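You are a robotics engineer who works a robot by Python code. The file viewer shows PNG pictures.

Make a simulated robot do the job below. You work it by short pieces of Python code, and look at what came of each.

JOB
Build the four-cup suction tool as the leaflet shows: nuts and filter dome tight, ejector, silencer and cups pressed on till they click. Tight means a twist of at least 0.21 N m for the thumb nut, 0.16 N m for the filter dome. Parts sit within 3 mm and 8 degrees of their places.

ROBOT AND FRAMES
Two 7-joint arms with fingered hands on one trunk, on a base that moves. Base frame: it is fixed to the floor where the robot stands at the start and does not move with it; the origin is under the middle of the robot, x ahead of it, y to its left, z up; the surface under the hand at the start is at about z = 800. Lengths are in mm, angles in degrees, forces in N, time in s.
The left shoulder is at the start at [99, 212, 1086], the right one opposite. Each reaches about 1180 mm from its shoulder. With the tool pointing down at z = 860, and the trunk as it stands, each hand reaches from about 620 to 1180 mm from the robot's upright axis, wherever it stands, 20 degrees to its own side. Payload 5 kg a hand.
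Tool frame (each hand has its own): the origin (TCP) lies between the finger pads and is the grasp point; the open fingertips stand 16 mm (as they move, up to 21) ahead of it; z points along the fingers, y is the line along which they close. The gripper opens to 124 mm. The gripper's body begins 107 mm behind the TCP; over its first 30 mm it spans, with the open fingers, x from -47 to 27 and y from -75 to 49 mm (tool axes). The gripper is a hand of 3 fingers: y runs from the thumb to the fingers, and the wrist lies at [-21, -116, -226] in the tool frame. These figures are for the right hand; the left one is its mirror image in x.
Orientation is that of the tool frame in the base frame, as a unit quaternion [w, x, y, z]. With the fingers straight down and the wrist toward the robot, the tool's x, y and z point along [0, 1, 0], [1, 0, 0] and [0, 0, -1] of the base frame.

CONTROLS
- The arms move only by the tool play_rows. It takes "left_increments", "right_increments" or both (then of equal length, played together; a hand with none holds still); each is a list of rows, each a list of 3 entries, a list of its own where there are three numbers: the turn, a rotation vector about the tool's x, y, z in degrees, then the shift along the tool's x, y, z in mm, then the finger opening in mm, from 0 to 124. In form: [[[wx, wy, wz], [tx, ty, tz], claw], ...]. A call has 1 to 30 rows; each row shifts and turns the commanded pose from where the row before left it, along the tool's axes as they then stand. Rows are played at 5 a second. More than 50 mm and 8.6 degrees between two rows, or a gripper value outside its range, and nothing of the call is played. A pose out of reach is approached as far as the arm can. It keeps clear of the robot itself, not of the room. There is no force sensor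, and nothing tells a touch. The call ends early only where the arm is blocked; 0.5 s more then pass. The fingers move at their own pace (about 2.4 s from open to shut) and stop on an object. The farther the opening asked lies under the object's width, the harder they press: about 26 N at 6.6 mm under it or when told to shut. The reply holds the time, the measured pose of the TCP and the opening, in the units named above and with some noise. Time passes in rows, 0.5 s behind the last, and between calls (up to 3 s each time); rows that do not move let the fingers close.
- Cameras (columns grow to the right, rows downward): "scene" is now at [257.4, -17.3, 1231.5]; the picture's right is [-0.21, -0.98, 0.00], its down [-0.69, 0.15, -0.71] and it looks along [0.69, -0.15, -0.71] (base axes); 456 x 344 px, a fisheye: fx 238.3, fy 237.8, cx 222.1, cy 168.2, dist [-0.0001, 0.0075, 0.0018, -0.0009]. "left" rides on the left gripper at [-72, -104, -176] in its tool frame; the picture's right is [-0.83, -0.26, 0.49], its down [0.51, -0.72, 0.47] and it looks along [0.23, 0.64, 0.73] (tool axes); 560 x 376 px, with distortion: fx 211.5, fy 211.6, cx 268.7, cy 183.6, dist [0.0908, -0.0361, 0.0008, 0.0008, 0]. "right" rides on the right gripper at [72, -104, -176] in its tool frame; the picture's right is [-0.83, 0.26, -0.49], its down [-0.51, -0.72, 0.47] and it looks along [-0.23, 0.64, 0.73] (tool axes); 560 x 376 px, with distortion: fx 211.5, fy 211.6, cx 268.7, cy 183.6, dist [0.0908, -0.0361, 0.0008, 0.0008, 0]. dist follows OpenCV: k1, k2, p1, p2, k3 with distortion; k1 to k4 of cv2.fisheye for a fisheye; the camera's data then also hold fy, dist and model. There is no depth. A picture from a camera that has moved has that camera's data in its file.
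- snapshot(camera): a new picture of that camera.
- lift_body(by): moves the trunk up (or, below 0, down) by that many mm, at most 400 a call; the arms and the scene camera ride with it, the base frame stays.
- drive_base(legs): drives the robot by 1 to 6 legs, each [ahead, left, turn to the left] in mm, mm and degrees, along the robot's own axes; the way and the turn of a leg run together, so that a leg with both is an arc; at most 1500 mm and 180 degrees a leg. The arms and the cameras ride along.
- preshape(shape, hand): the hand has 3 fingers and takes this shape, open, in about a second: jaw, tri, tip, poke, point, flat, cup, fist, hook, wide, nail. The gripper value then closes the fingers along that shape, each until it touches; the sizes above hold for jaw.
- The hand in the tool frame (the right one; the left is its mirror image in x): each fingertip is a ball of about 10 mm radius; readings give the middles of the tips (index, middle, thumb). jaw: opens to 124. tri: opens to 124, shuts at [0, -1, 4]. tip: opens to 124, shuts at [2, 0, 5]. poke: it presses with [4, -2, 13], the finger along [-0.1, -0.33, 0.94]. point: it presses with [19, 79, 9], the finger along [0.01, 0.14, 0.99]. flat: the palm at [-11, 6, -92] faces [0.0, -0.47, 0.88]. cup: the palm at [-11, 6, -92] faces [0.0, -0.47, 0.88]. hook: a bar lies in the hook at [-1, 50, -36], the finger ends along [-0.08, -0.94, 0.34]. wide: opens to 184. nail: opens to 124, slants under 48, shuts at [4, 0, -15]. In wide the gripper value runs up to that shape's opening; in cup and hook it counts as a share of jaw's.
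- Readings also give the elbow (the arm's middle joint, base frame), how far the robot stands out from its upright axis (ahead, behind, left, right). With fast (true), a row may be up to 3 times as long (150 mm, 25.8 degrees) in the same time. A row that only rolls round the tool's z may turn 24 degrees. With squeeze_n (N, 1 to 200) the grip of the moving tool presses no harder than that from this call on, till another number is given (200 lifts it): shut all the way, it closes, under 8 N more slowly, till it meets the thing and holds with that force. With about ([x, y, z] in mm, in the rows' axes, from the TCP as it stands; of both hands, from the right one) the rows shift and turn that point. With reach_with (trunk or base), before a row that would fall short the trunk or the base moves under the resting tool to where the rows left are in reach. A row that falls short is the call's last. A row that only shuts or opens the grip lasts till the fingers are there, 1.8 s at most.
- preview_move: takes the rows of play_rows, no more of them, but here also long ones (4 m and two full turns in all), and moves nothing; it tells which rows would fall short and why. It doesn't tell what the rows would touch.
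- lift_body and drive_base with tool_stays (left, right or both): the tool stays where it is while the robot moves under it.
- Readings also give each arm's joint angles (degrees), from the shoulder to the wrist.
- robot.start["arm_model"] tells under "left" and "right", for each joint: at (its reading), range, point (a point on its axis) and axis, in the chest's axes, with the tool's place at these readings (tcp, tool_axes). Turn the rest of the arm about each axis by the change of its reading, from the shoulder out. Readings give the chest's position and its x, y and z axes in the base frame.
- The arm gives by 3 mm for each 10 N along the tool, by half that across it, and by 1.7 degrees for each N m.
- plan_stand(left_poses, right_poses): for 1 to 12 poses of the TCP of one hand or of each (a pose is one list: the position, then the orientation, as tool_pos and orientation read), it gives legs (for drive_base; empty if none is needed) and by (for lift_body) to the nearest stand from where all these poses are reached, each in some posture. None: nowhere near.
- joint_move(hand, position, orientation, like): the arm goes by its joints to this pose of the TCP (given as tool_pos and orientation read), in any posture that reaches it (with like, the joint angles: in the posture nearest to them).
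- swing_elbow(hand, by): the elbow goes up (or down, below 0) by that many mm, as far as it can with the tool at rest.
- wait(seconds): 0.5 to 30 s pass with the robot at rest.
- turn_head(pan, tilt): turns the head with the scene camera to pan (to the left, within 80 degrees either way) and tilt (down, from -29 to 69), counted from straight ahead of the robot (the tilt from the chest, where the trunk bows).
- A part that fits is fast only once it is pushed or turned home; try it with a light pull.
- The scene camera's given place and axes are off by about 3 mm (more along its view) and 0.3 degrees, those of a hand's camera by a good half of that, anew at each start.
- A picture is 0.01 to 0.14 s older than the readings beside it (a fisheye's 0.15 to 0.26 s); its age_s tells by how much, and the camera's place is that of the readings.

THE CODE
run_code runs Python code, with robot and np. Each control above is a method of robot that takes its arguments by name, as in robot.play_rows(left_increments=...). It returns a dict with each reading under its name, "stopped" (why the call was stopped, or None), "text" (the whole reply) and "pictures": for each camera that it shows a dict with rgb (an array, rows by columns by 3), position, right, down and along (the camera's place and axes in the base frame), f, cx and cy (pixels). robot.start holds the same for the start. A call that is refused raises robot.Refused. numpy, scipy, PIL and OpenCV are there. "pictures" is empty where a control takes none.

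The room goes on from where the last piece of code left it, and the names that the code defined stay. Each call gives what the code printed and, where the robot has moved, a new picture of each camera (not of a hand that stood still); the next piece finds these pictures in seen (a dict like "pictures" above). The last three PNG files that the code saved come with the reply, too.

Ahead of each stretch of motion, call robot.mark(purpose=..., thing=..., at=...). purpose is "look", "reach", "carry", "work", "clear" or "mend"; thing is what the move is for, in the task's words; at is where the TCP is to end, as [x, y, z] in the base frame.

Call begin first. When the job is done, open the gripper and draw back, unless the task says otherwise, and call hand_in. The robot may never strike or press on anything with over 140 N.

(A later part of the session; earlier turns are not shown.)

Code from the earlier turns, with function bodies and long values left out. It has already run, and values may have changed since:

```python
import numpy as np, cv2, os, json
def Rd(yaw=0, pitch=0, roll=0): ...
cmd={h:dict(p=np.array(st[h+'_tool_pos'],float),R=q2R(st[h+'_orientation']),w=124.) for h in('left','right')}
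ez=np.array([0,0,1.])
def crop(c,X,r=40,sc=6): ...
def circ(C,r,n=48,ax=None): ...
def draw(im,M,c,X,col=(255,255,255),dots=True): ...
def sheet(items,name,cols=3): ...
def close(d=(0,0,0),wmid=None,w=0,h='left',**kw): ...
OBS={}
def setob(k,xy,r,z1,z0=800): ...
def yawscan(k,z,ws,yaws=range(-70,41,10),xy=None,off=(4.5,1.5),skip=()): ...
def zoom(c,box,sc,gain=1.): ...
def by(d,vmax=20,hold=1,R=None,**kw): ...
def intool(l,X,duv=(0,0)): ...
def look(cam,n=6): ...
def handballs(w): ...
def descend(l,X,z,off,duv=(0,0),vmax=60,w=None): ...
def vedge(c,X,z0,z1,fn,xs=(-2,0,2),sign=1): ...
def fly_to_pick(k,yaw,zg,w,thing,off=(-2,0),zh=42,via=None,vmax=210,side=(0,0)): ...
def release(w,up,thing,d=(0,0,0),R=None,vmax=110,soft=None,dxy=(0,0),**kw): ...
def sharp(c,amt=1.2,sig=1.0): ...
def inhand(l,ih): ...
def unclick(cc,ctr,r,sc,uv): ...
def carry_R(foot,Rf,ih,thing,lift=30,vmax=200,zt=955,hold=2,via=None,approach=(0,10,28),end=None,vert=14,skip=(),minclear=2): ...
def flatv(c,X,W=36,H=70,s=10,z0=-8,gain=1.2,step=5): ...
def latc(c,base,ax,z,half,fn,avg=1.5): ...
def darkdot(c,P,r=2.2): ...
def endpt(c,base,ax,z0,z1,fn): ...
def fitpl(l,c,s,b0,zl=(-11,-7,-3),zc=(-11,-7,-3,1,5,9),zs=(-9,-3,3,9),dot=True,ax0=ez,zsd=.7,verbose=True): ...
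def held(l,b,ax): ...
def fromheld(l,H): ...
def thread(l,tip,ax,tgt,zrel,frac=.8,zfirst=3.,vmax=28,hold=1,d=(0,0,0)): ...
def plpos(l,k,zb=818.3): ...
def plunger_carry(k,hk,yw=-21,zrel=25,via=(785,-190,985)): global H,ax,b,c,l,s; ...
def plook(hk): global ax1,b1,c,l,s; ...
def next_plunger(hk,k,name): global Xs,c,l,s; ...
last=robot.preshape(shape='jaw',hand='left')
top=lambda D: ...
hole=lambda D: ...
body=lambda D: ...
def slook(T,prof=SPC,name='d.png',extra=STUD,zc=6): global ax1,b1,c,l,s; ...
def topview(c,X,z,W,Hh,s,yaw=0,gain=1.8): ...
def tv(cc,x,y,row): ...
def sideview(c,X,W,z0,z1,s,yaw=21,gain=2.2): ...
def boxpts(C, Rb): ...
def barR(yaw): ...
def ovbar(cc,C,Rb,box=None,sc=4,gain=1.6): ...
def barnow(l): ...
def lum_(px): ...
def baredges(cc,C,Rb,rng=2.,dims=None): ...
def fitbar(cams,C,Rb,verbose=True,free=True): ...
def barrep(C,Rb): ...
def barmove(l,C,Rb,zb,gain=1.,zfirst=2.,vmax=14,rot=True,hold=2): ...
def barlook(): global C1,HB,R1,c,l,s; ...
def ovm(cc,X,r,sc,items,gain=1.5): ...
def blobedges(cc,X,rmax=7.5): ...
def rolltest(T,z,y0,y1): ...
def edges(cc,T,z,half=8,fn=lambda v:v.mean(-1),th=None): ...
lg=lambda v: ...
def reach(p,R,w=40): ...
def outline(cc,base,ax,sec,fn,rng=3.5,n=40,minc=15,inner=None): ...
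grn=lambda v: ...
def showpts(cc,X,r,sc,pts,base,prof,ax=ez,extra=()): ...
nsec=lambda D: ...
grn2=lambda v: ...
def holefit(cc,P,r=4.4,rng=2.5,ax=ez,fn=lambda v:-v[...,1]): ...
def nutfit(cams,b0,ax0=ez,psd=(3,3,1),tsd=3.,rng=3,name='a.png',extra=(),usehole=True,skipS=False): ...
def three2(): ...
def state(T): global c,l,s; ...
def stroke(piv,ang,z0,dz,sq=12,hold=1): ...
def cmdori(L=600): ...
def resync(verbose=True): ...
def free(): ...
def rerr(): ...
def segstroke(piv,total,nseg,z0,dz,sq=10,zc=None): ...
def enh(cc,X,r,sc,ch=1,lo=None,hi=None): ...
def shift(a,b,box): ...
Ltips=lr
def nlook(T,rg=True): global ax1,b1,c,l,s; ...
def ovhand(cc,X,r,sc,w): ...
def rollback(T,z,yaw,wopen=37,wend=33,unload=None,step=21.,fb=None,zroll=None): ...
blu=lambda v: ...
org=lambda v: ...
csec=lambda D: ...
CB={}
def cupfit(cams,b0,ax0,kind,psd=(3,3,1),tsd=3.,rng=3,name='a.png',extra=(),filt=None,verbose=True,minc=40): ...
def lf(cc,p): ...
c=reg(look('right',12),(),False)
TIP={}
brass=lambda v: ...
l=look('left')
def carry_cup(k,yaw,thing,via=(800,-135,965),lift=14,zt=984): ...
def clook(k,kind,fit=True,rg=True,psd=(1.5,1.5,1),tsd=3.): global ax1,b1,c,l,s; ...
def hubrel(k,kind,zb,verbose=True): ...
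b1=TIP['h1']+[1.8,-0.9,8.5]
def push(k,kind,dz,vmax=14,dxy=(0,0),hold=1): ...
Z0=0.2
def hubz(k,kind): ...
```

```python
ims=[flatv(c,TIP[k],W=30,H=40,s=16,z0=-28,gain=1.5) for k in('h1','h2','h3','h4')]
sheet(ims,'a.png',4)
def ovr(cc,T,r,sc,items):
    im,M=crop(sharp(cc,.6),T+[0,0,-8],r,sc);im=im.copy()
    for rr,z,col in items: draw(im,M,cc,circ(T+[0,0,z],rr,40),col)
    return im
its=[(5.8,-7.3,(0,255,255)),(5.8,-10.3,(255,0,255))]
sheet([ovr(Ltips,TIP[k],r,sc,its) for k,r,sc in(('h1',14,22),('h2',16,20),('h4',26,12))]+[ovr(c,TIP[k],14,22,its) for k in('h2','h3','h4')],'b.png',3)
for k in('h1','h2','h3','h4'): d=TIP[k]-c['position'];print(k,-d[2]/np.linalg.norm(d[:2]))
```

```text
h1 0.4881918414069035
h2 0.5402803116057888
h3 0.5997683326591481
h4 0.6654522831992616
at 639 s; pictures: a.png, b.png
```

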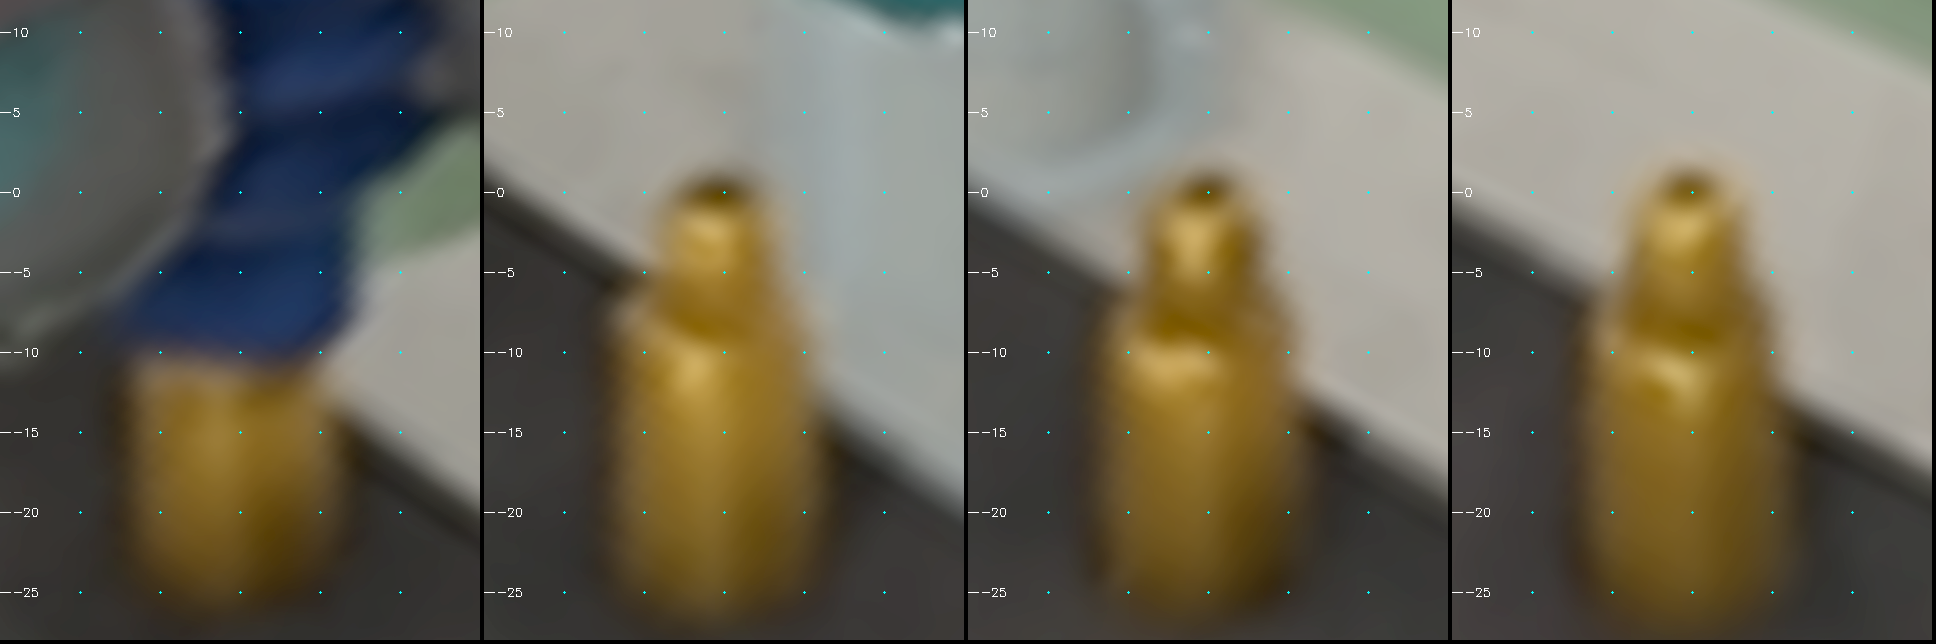

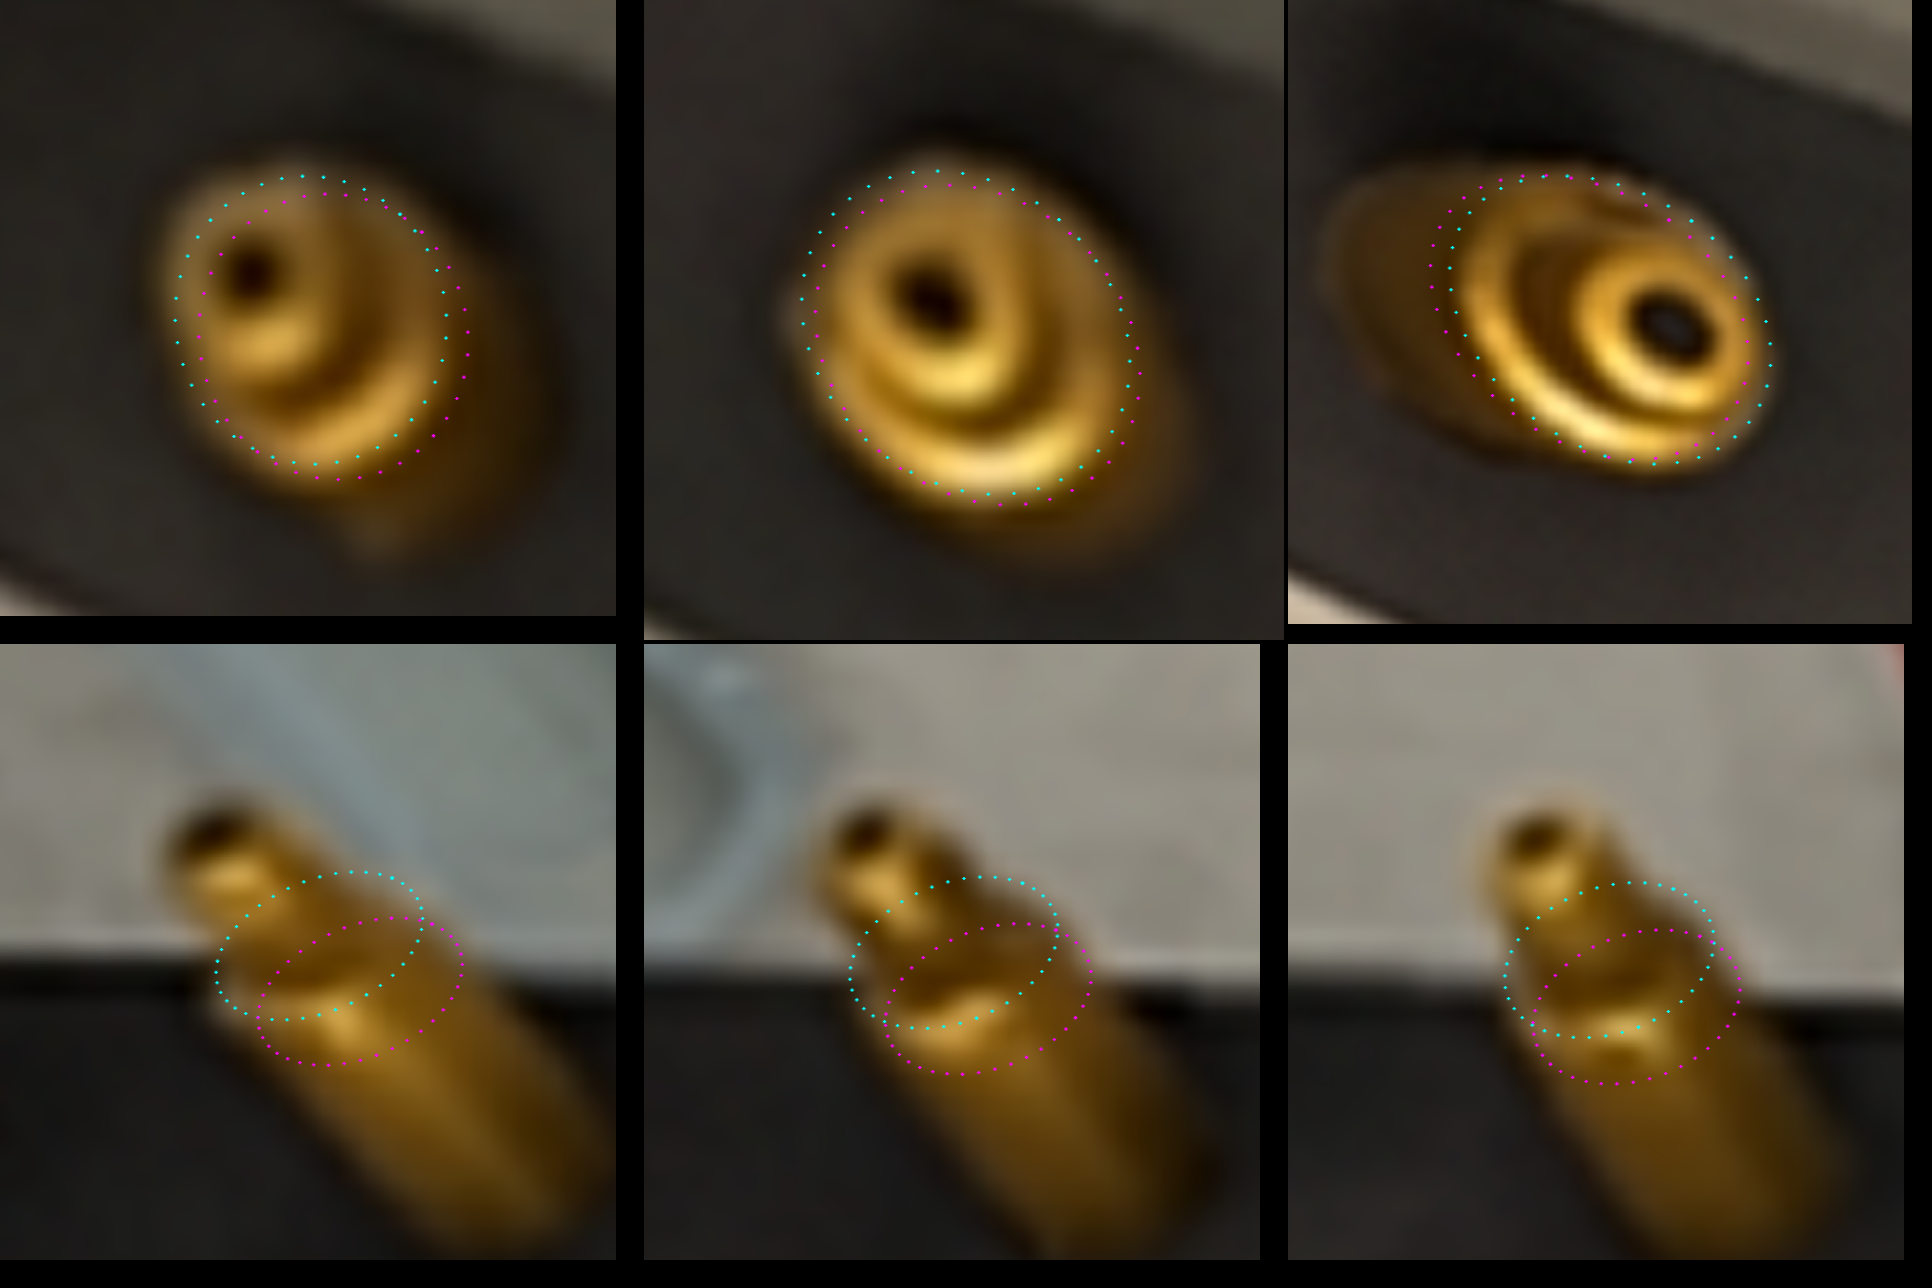

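```python
print(cmd['left']['p'],l['tp'][0])
push('h1','bl',-(943.6-cmd['left']['p'][2]),vmax=24)
print('hub z',hubz('h1','bl'))
sheet([flatv(c,TIP[k],W=30,H=40,s=16,z0=-28,gain=1.5) for k in('h1','h2')],'a.png',4)
```

```text
[ 709.9 -324.1  928.3] [ 709.3 -325.3  940. ]
t=640.9 rows 7 pos [ 710.6 -323.9  942.4] read-cmd [ 0.7  0.2 -1.2] rot [-0.06, -0.1, -0.16] w 18.0 None J [151, 14, -108, 105, 77, -89, 116]
tcp [709.46, -323.29, 942.4] tcp-cmd [-0.4  0.8 -1.2]
reg shift [ 0.6 -0.4 -0.1]
rigid [0.36, 1.25, -6.42] tilt [ 0. -0.] 18.0 [[-9.4, 17.0, 4.8], [16.2, 20.5, 4.8], [-0.4, -19.3, 2.9]]
FORCE -5.1 cmd base -4.9
hub z -5.96
at 641 s; pictures: scene, b.png, a.png
```

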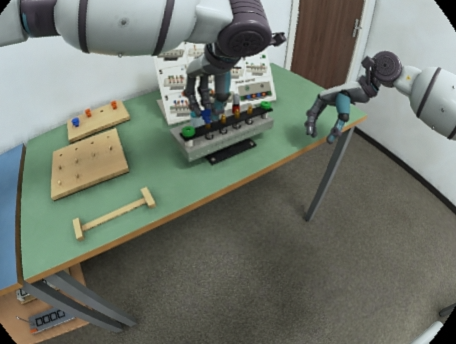

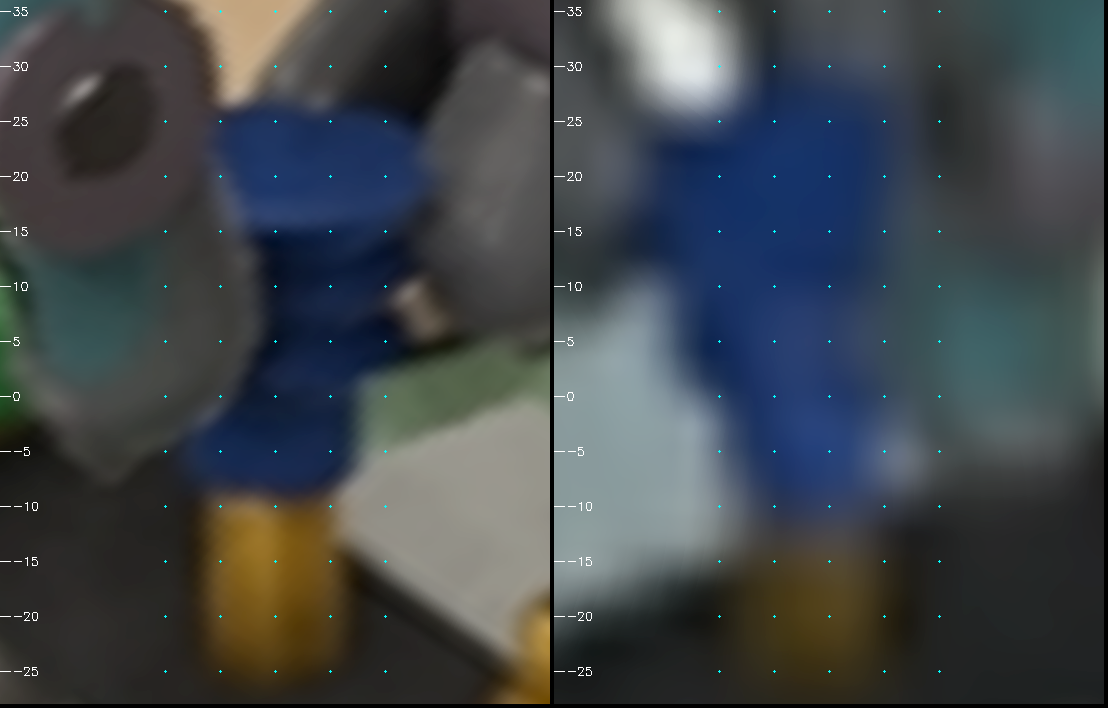

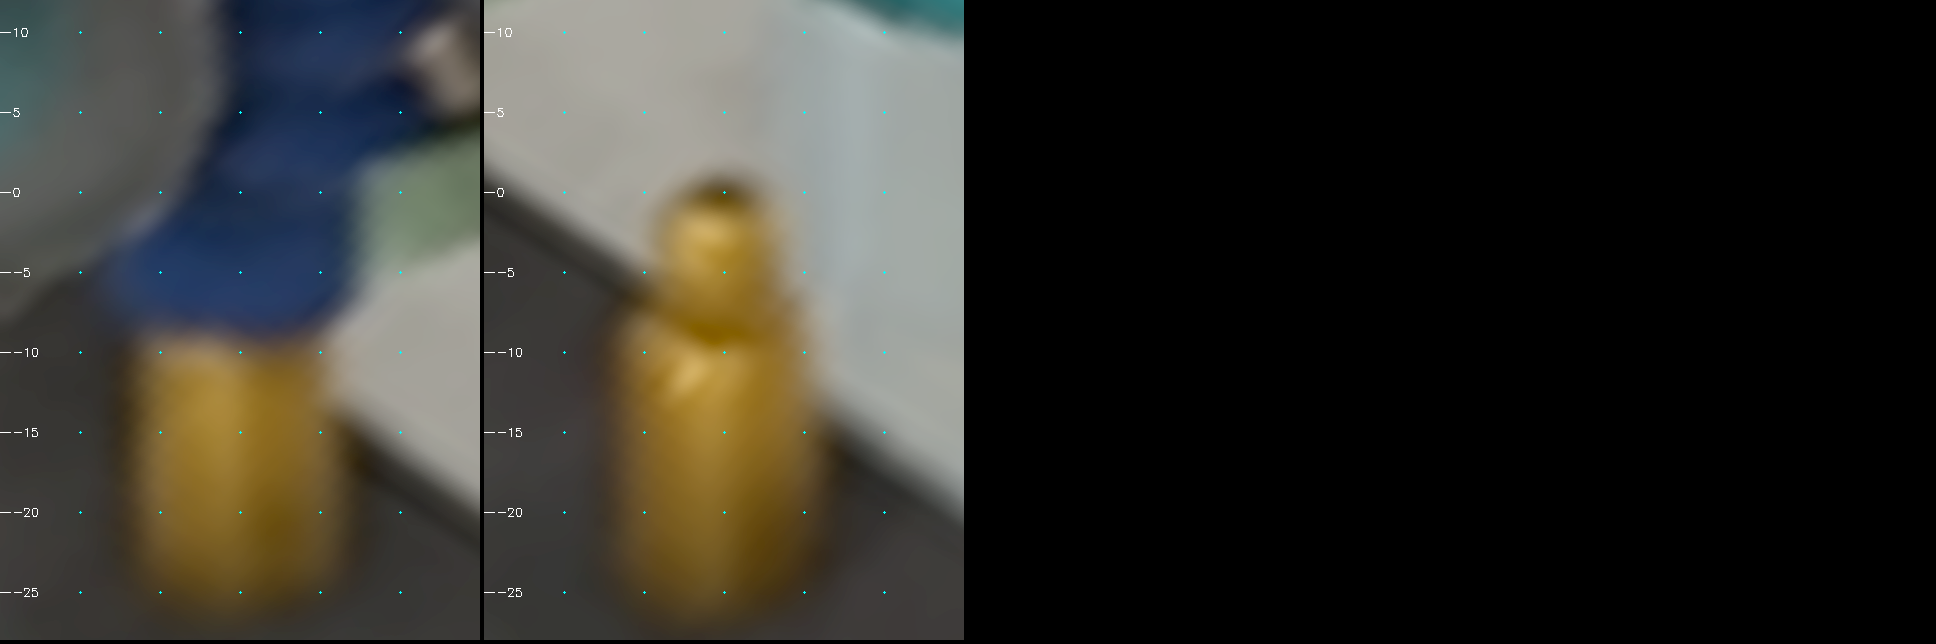

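```python
c_a=c
push('h1','bl',-2.0,vmax=10)
print('hub z',hubz('h1','bl'))
sheet([flatv(cc,TIP[k],W=30,H=40,s=16,z0=-28,gain=1.5) for cc,k in((c_a,'h1'),(c,'h1'),(c,'h2'))],'a.png',4)
```

```text
t=642.0 rows 3 pos [ 710.1 -323.8  942.5] read-cmd [ 0.2  0.3 -3.1] rot [-0.02, -0.26, -0.16] w 18.0 None J [151, 14, -108, 105, 77, -89, 116]
tcp [709.03, -323.21, 942.5] tcp-cmd [-0.8  0.9 -3.1]
reg shift [ 0.5 -0.3 -0.2]
rigid [-0.14, 1.37, -6.39] tilt [-0.  -0.1] 18.0 [[-7.8, 16.6, 5.3], [16.2, 20.5, 4.8], [-0.4, -19.3, 2.9]]
FORCE -11.7 cmd base -2.9
hub z -5.92
at 642 s; pictures: scene, b.png, a.png
```

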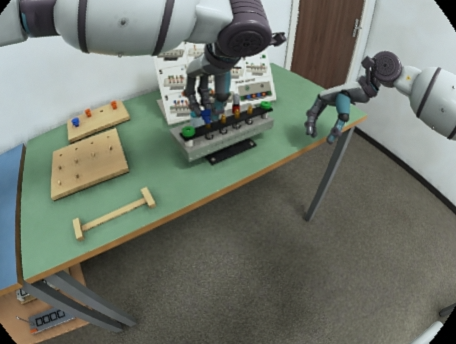

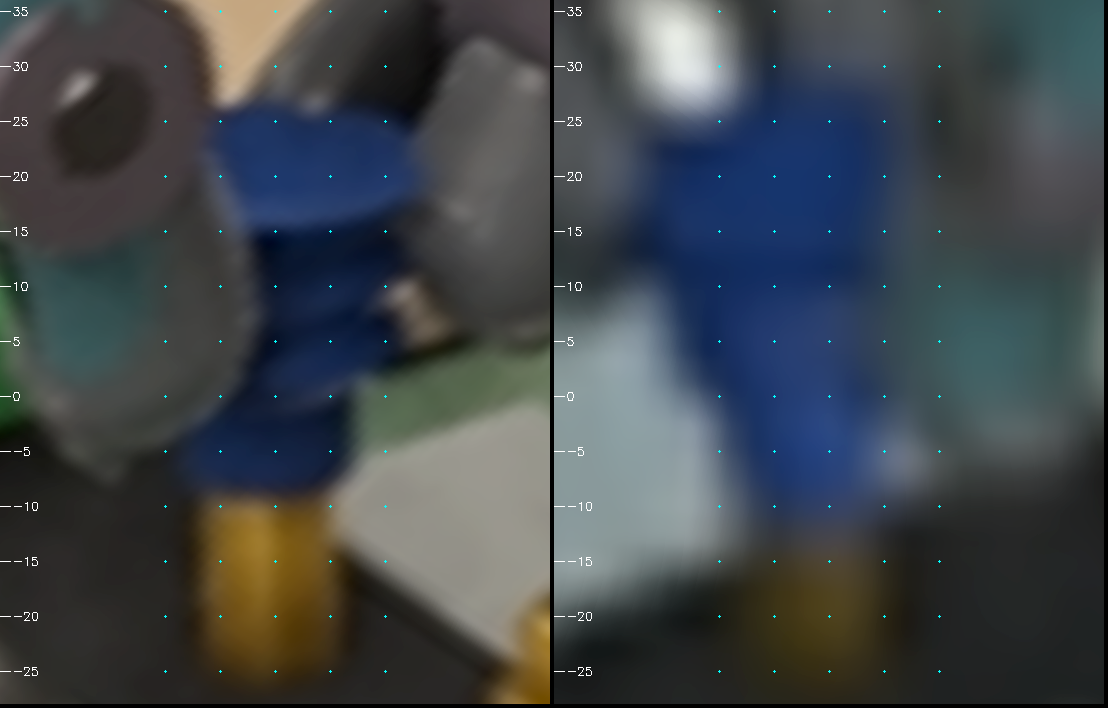

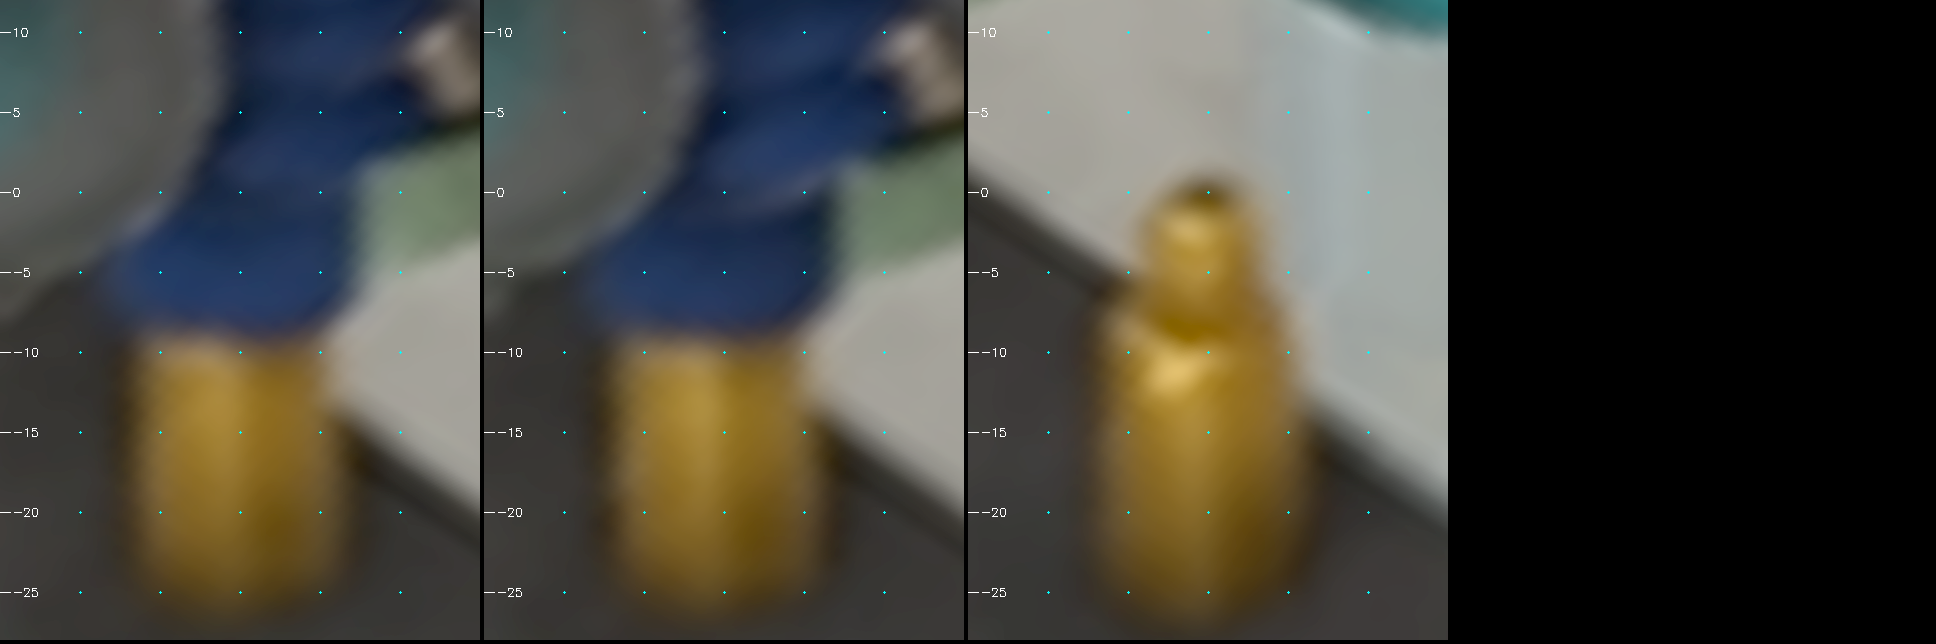

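```python
release(40,34,'blue cup',d=(0,0,-4.0),soft=[22],dxy=(3,8))
setob('c1',TIP['h1'],15,941);del OBS['h1t']
l,c,s=three2();print('hub z',hubz('h1','bl'))
b1,ax1=cupfit((l,c,s),TIP['h1']+[0,0,-7.3],ez,'bl',psd=(1,1,1),tsd=3,name='b.png');print(b1-TIP['h1'])
yawscan('orL',843.5,(36,14),yaws=range(-40,11,5),off=(3.6,0))
```

```text
released t 644.9 [ 714.5 -315.7  974.6] 38.9 None
tcp [714.09, -314.8, 974.84] tcp-cmd [ 1.4  1.8 -0.4]
hub z -7.37
cup base [708.31, -321.53, 915.1] tilt [1.6, 1.2] R 14.6 n [31, 39, 14]
[-0.6 -0.4 -6.7]
orL [(-40, 6.8, 'blL'), (-35, 7.0, 'blL'), (-30, 7.7, 'blL'), (-25, 8.8, 'blL'), (-20, 10.3, 'blL'), (-15, 12.1, 'blL'), (-10, 13.2, 'wall'), (-5, 11.7, 'wall'), (0, 10.6, 'wall'), (5, 9.9, 'wall'), (10, 9.7, 'wall')]
at 645 s; pictures: scene, left, b.png
```

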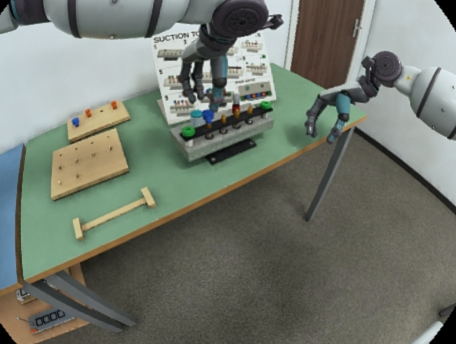

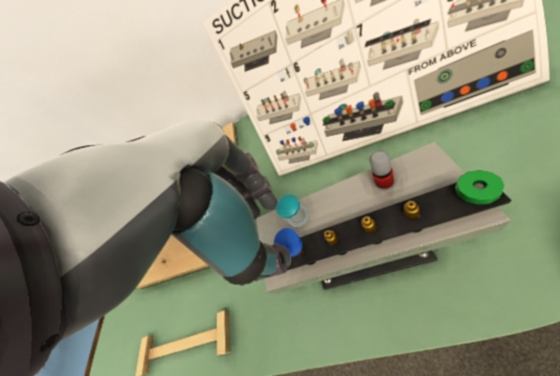

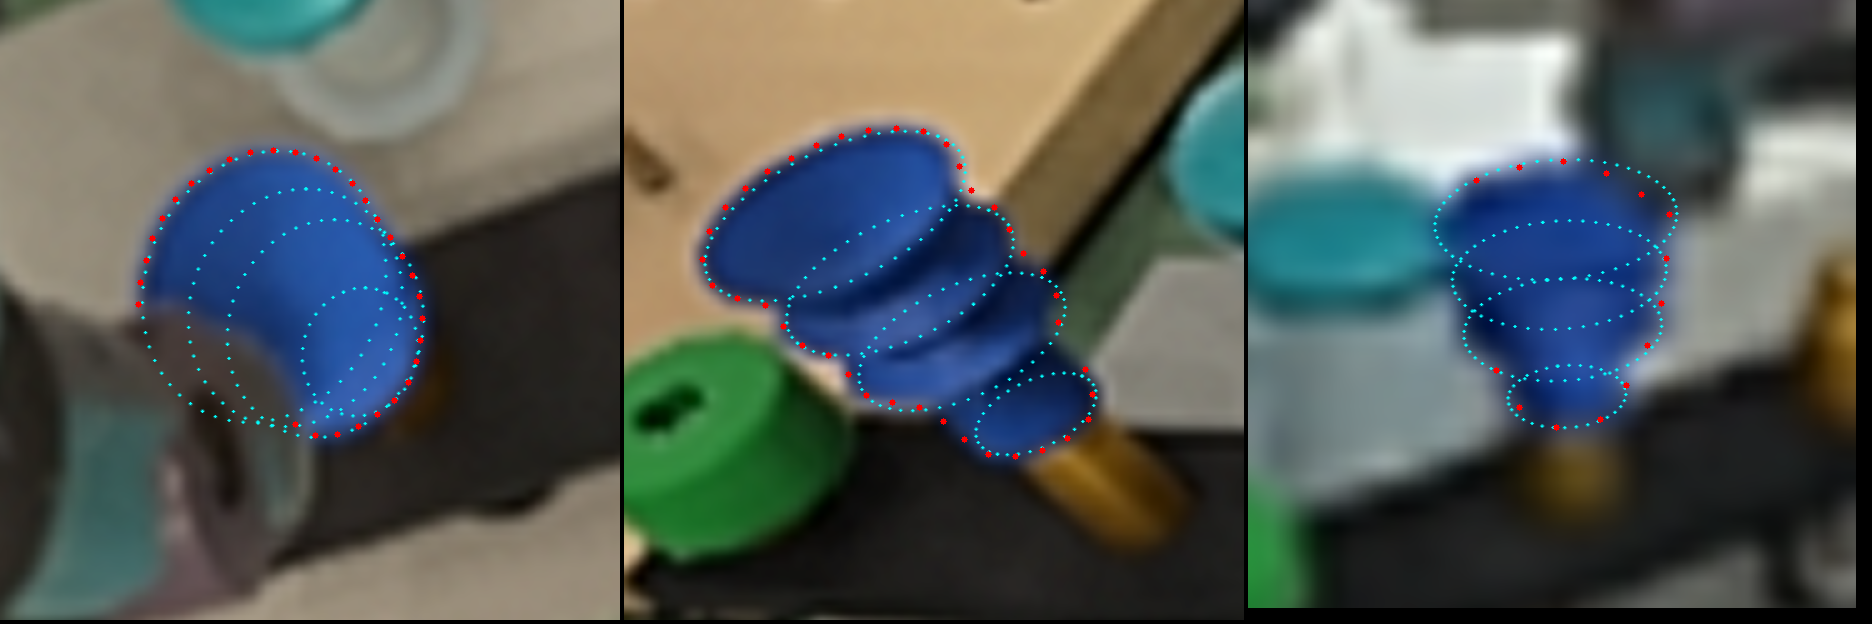

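```python
fly_to_pick('orL',-15,843.6,36,'orange cup',off=(3.6,0),zh=44,via=(820,-115,968))
l=look('left');s=look('scene',12)
Cb,_=cupfit((l,s),np.r_[CB['orL'][:2],818.],ez,'or',psd=(3,3,.5),tsd=.3)
print('in tool',intool(l,Cb+[0,0,26]))
```

```text
path clearance (14.4, 'wall', [1013.0, 82.0, 887.0])
t=648.6 rows 17 pos [1013.    82.7  886.1] read-cmd [ 0.4  0.6 -1.2] rot [-0.11, -0.23, 0.05] w 36.0 None J [134, 37, -102, 57, 96, -50, 4]
cup base [1012.17, 86.86, 818.12] tilt [0.0, 0.1] R 11.1 n [29, 18]
in tool [ 3.5 -1.2 42.3]
at 649 s; pictures: scene, left, a.png
```

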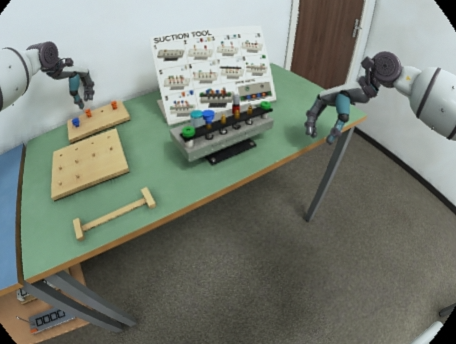

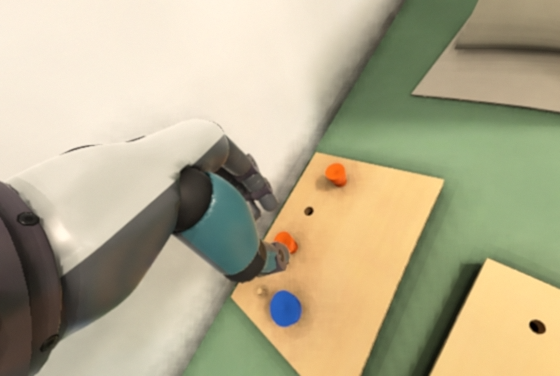

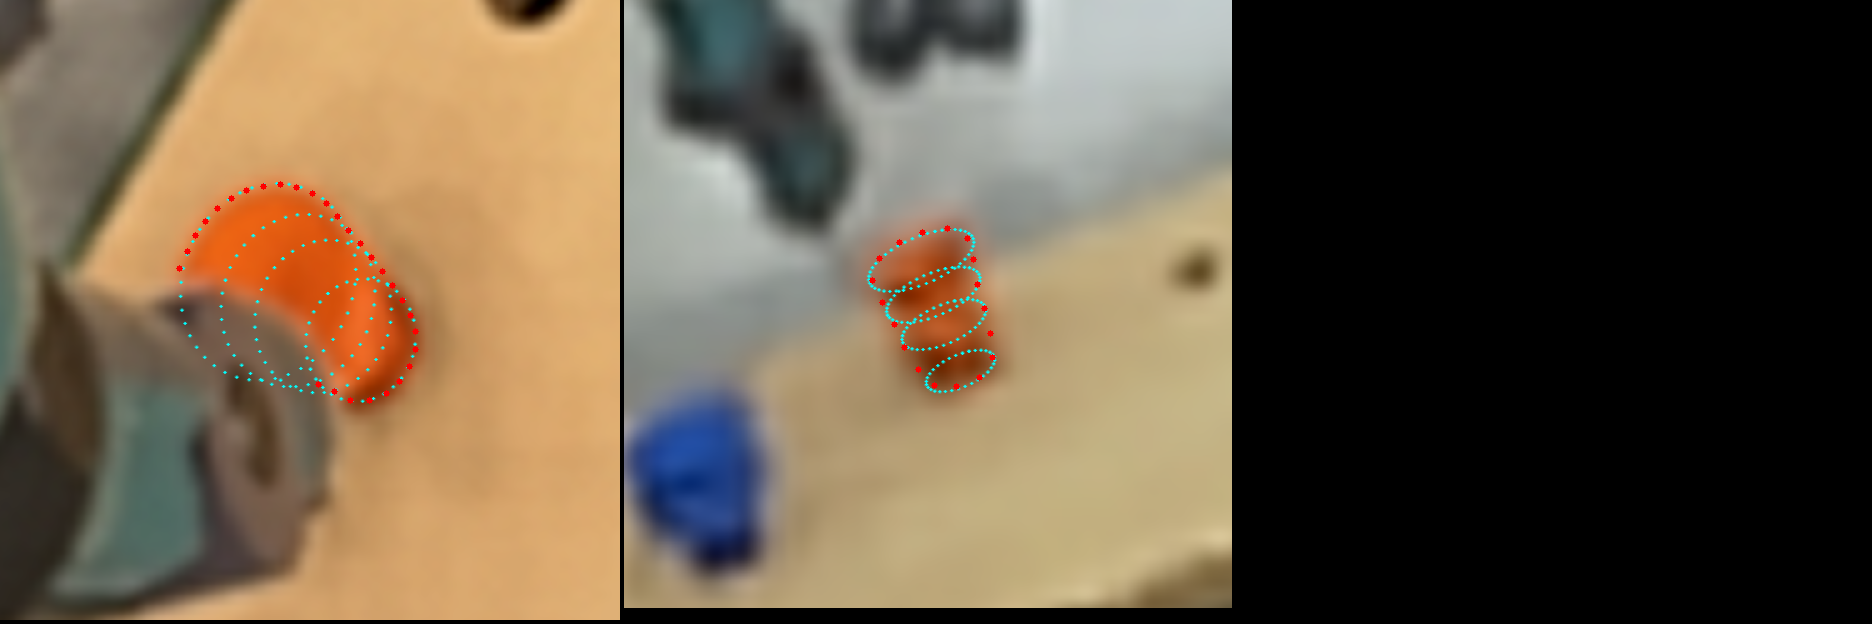

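```python
descend(l,Cb+[0,0,26],843.5,(4.0,0.6),w=31)
l=look('left');s=look('scene',12)
lf2=lambda cc,p:p[(p[:,0]>262)&(p[:,1]<236+(p[:,0]-270)*.7)] if cc['cam']=='left' else p
b1,_=cupfit((l,s),Cb,ez,'or',psd=(3,3,.5),tsd=.3,filt=lf2)
print(l['tp'][0],l['tp'][0]-cmd['left']['p'],'in tool',intool(l,b1+[0,0,26]),last['left_fingertips'])
```

```text
part in tool [ 3.5 -1.2 42.3] shift [-1.9  0.   0. ] -42.9
t=650.2 rows 7 pos [1012.9   82.6  844.5] read-cmd [2.2 0.4 0.2] rot [0.05, -0.25, 0.05] w 31.5 None J [131, 38, -104, 58, 96, -46, 5]
cup base [1012.84, 85.34, 818.42] tilt [0.0, -0.0] R 11.2 n [16, 18]
[1012.8   82.   843.3] [ 2.1 -0.2 -1.1] in tool [ 3.3 -0.8 -1.1] [[-8.1, 24.5, 4.9], [15.4, 26.1, 4.9], [-0.1, -25.7, 3.1]]
at 650 s; pictures: scene, left, a.png
```

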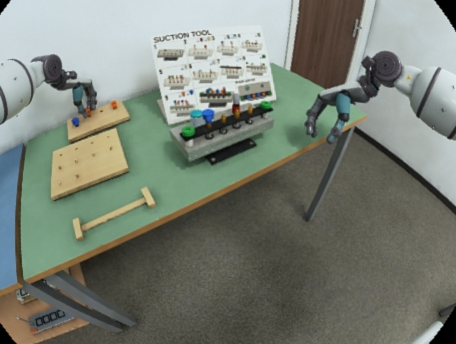

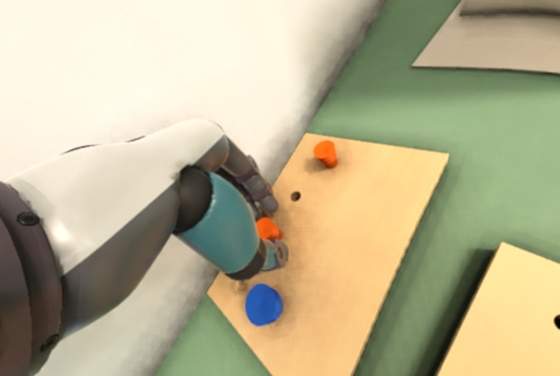

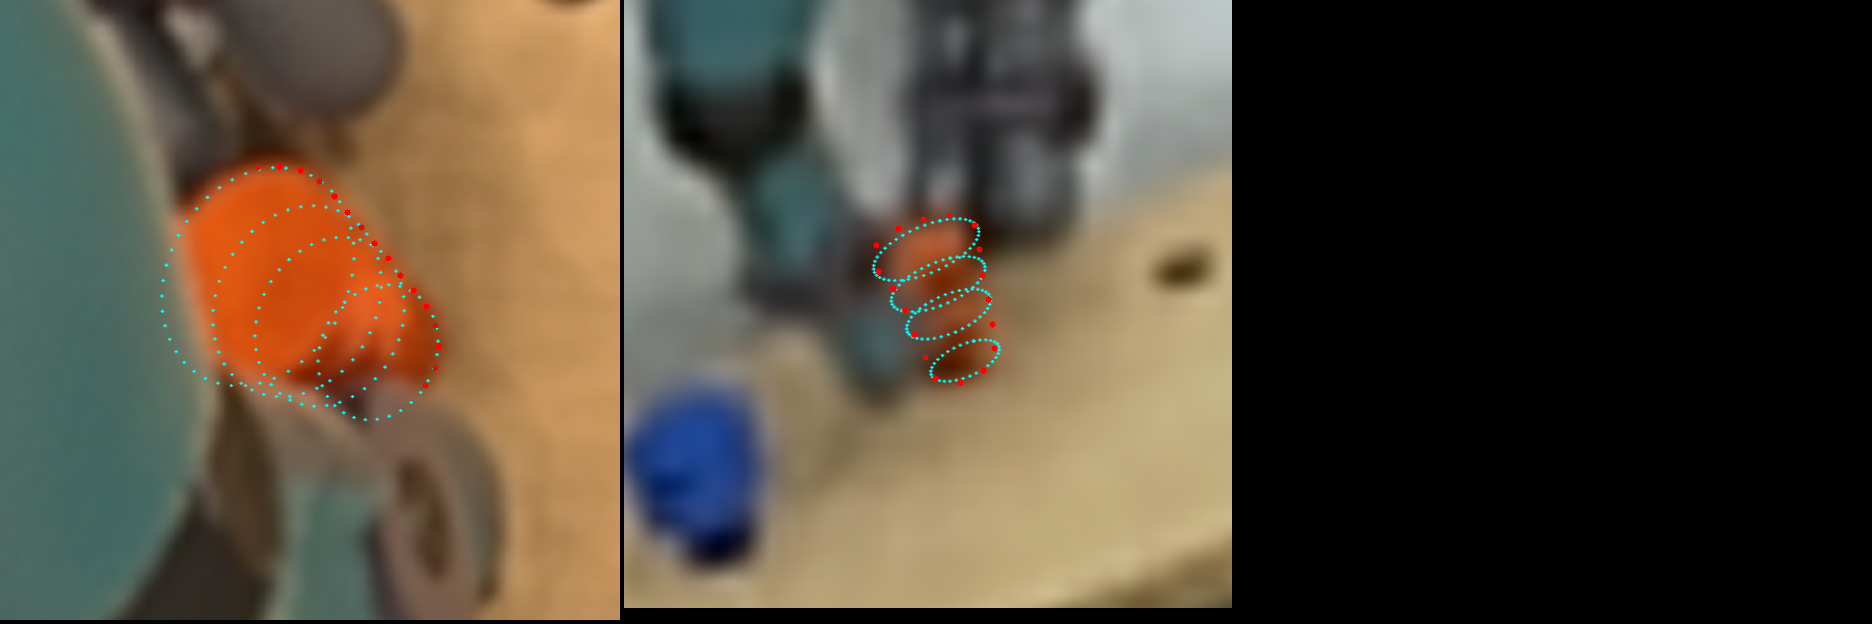

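```python
Cb=b1
close(d=cmd['left']['R']@np.array([-0.3,-0.6,0]),wmid=23,squeeze_n=7)
l=look('left');s=look('scene',12)
def lf(cc,p):
    if cc['cam']!='left': return p
    return p[(p[:,0]>261)&(p[:,1]<229+(p[:,0]-270)*.45)]
b1,ax1=cupfit((l,s),Cb,ez,'or',psd=(3,3,.5),tsd=3,filt=lf,name='b.png');H=held(l,b1,ax1)
print(l['tp'][0],l['tp'][0]-cmd['left']['p'],H[0],last['left_fingertips'])
assert last['left_width']>9 and np.degrees(np.linalg.norm(ax1[:2]))<7
del OBS['orL']
robot.mark(purpose='carry',thing='orange cup',at=(TIP['h2']+[0,0,18]).round().tolist())
by((-1.5,-1,34),vmax=60,hold=0,squeeze_n=22)
l=look('left');s=look('scene',12)
b1,ax1=fromheld(l,H);print(last['left_width'],last['left_fingertips'])
b1,ax1=cupfit((l,s),b1,ax1,'or',psd=(2,2,1),tsd=4,filt=lf);H=held(l,b1,ax1);print(H[0],np.degrees(H[1][:2]))
```

```text
t=652.7 closed pos [1012.    82.4  842.9] bias [ 2.   0.4 -1.4] w 10.3 tips [[-8.3, 14.7, 5.6], [15.9, 17.0, 5.6], [0.1, -17.8, 4.4]] None
cup base [1013.95, 85.64, 818.57] tilt [0.1, 0.2] R 11.2 n [13, 7]
[1011.7   82.8  843.9] [ 1.7  0.7 -0.5] [ 3.3  1.3 25.3] [[-8.3, 14.7, 5.6], [15.9, 17.0, 5.6], [0.1, -17.8, 4.4]]
t=654.1 rows 5 pos [1006.5   81.1  877.4] read-cmd [-2.   0.1 -0.9] rot [-0.04, -0.32, 0.05] w 10.9 None J [133, 38, -102, 59, 95, -49, 6]
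10.9 [[-9.5, 13.3, 5.0], [14.6, 17.3, 4.7], [-1.3, -15.7, 2.5]]
cup base [1010.35, 84.12, 851.75] tilt [1.2, 2.3] R 11.2 n [11, 9]
[ 3.   2.1 25.6] [2.6 0.9]
at 654 s; pictures: scene, left, b.png, a.png
```

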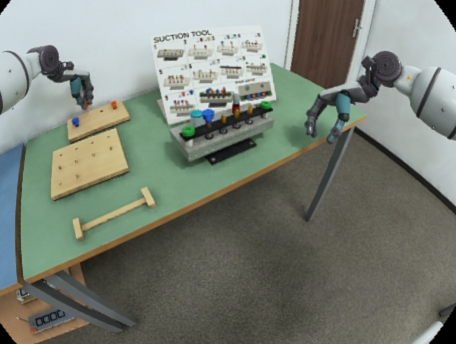

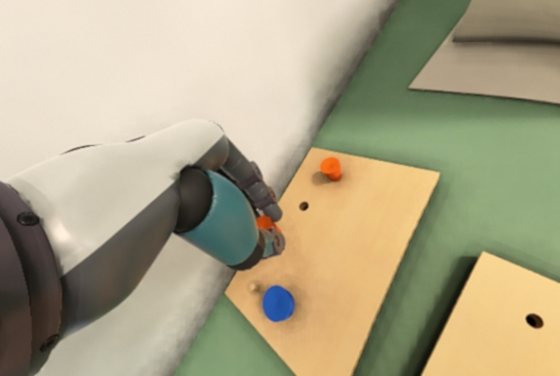

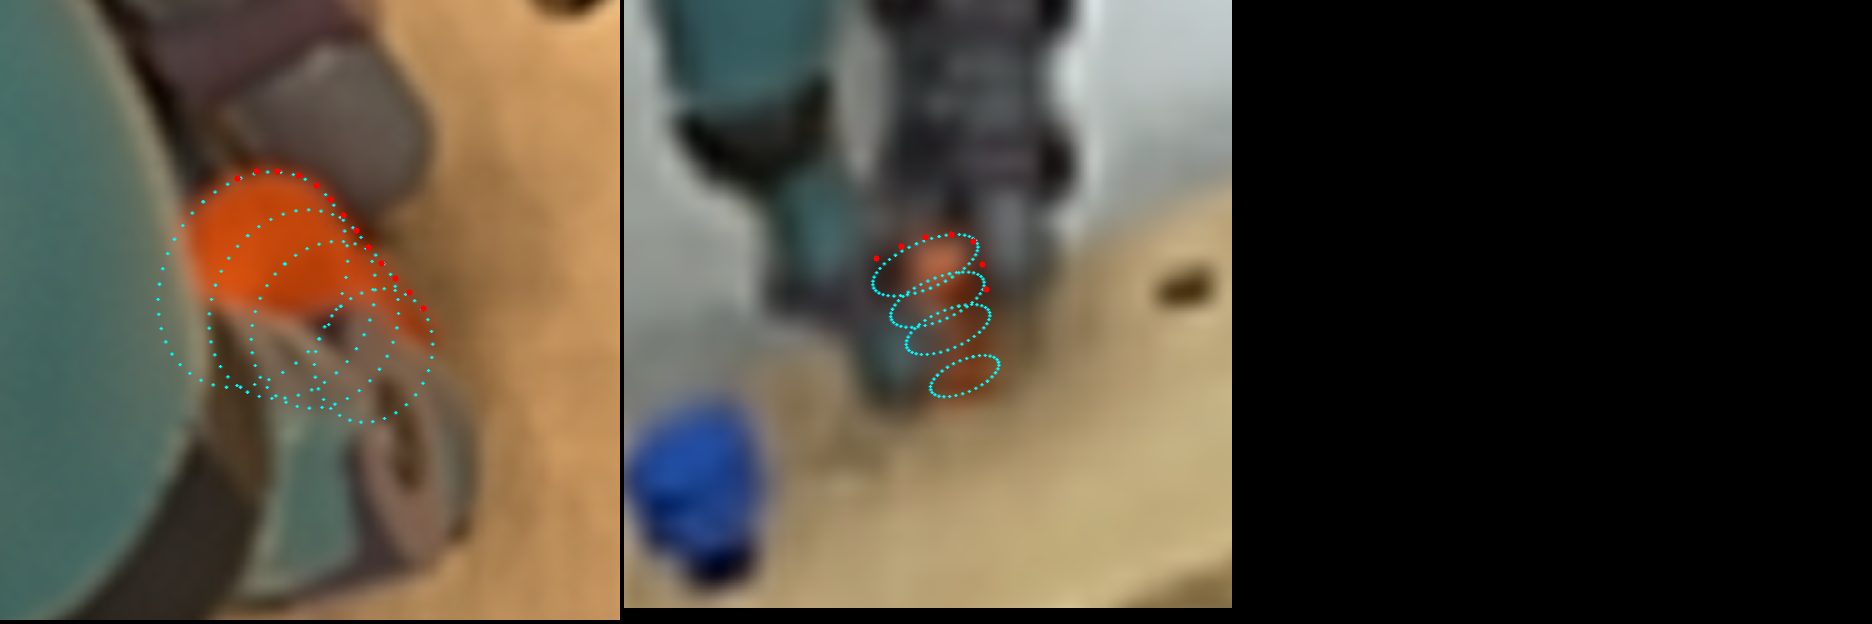

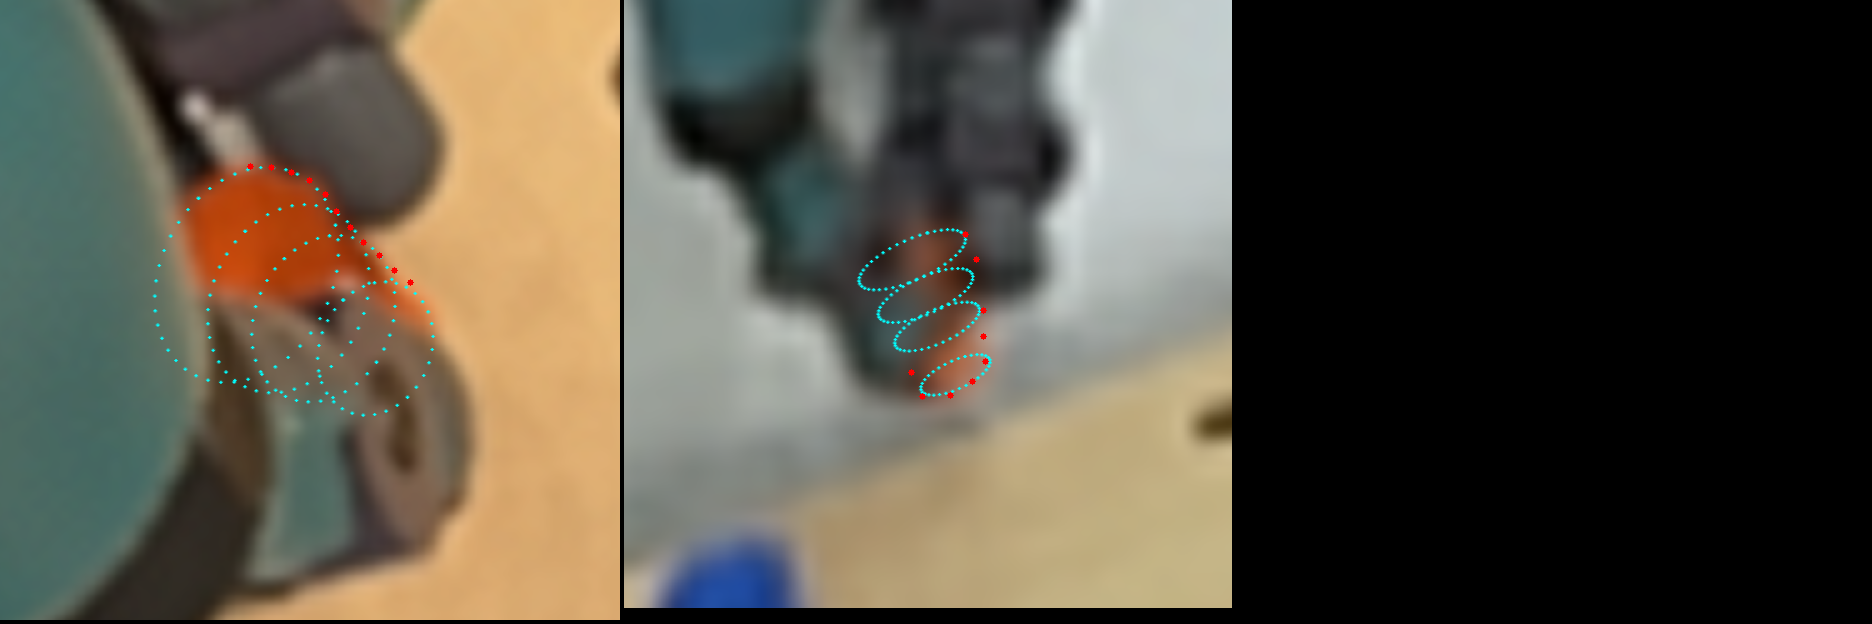

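```python
_hb=handballs
def carry_cup(k,yaw,thing,via=(815,-125,972),lift=6,zt=992):
    global handballs
    foot=TIP[k]+[0,0,7.0]
    handballs=lambda w:np.vstack([_hb(w),np.r_[H[0]-[0,0,6],8.],np.r_[H[0]-[0,0,14],13.]])
    try: return carry_R(foot,Rd(yaw),H[0],thing,lift=lift,via=via,zt=zt,approach=(8,12,22),vert=10,end=914.4,skip=(k+'t',k),minclear=5)
    finally: handballs=_hb
BB=np.array([-0.3,-0.4,0.5])
carry_cup('h2',28,'orange cup')
clook('h2','or');x=hubrel('h2','or',(b1-TIP['h2'])[2])
```

```text
path clearance (7.0, 'c1', [724.0, -364.0, 954.0])
t=658.1 rows 20 pos [ 725.  -364.5  954.4] read-cmd [ 1.3 -0.8  0.5] rot [0.1, -0.06, -0.1] w 10.9 None J [148, 10, -104, 98, 76, -92, 114]
tcp [723.87, -363.34, 954.13] tcp-cmd [0.2 0.4 0.2]
reg shift [ 0.8 -0.1 -0.2]
rigid [1.3, 0.74, 6.5] tilt [-0.4  2.5] 10.9 [[-9.4, 12.5, 3.9], [14.4, 16.6, 5.7], [-1.0, -14.6, 2.8]]
cup base [724.72, -359.08, 928.57] tilt [-0.8, 2.7] R 11.2 n [8, 16, 16]
fit [0.88, 1.43, 6.75] [ 3.8  2.  25.3]
[('right', np.float64(2.44), np.float64(10.8), np.float64(-0.18), np.float64(11.5)), ('scene', np.float64(-2.02), np.float64(14.3), np.float64(0.77), np.float64(10.3))] hub rel [3.31, 1.83]
at 658 s; pictures: scene, left, a.png, b.png
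```

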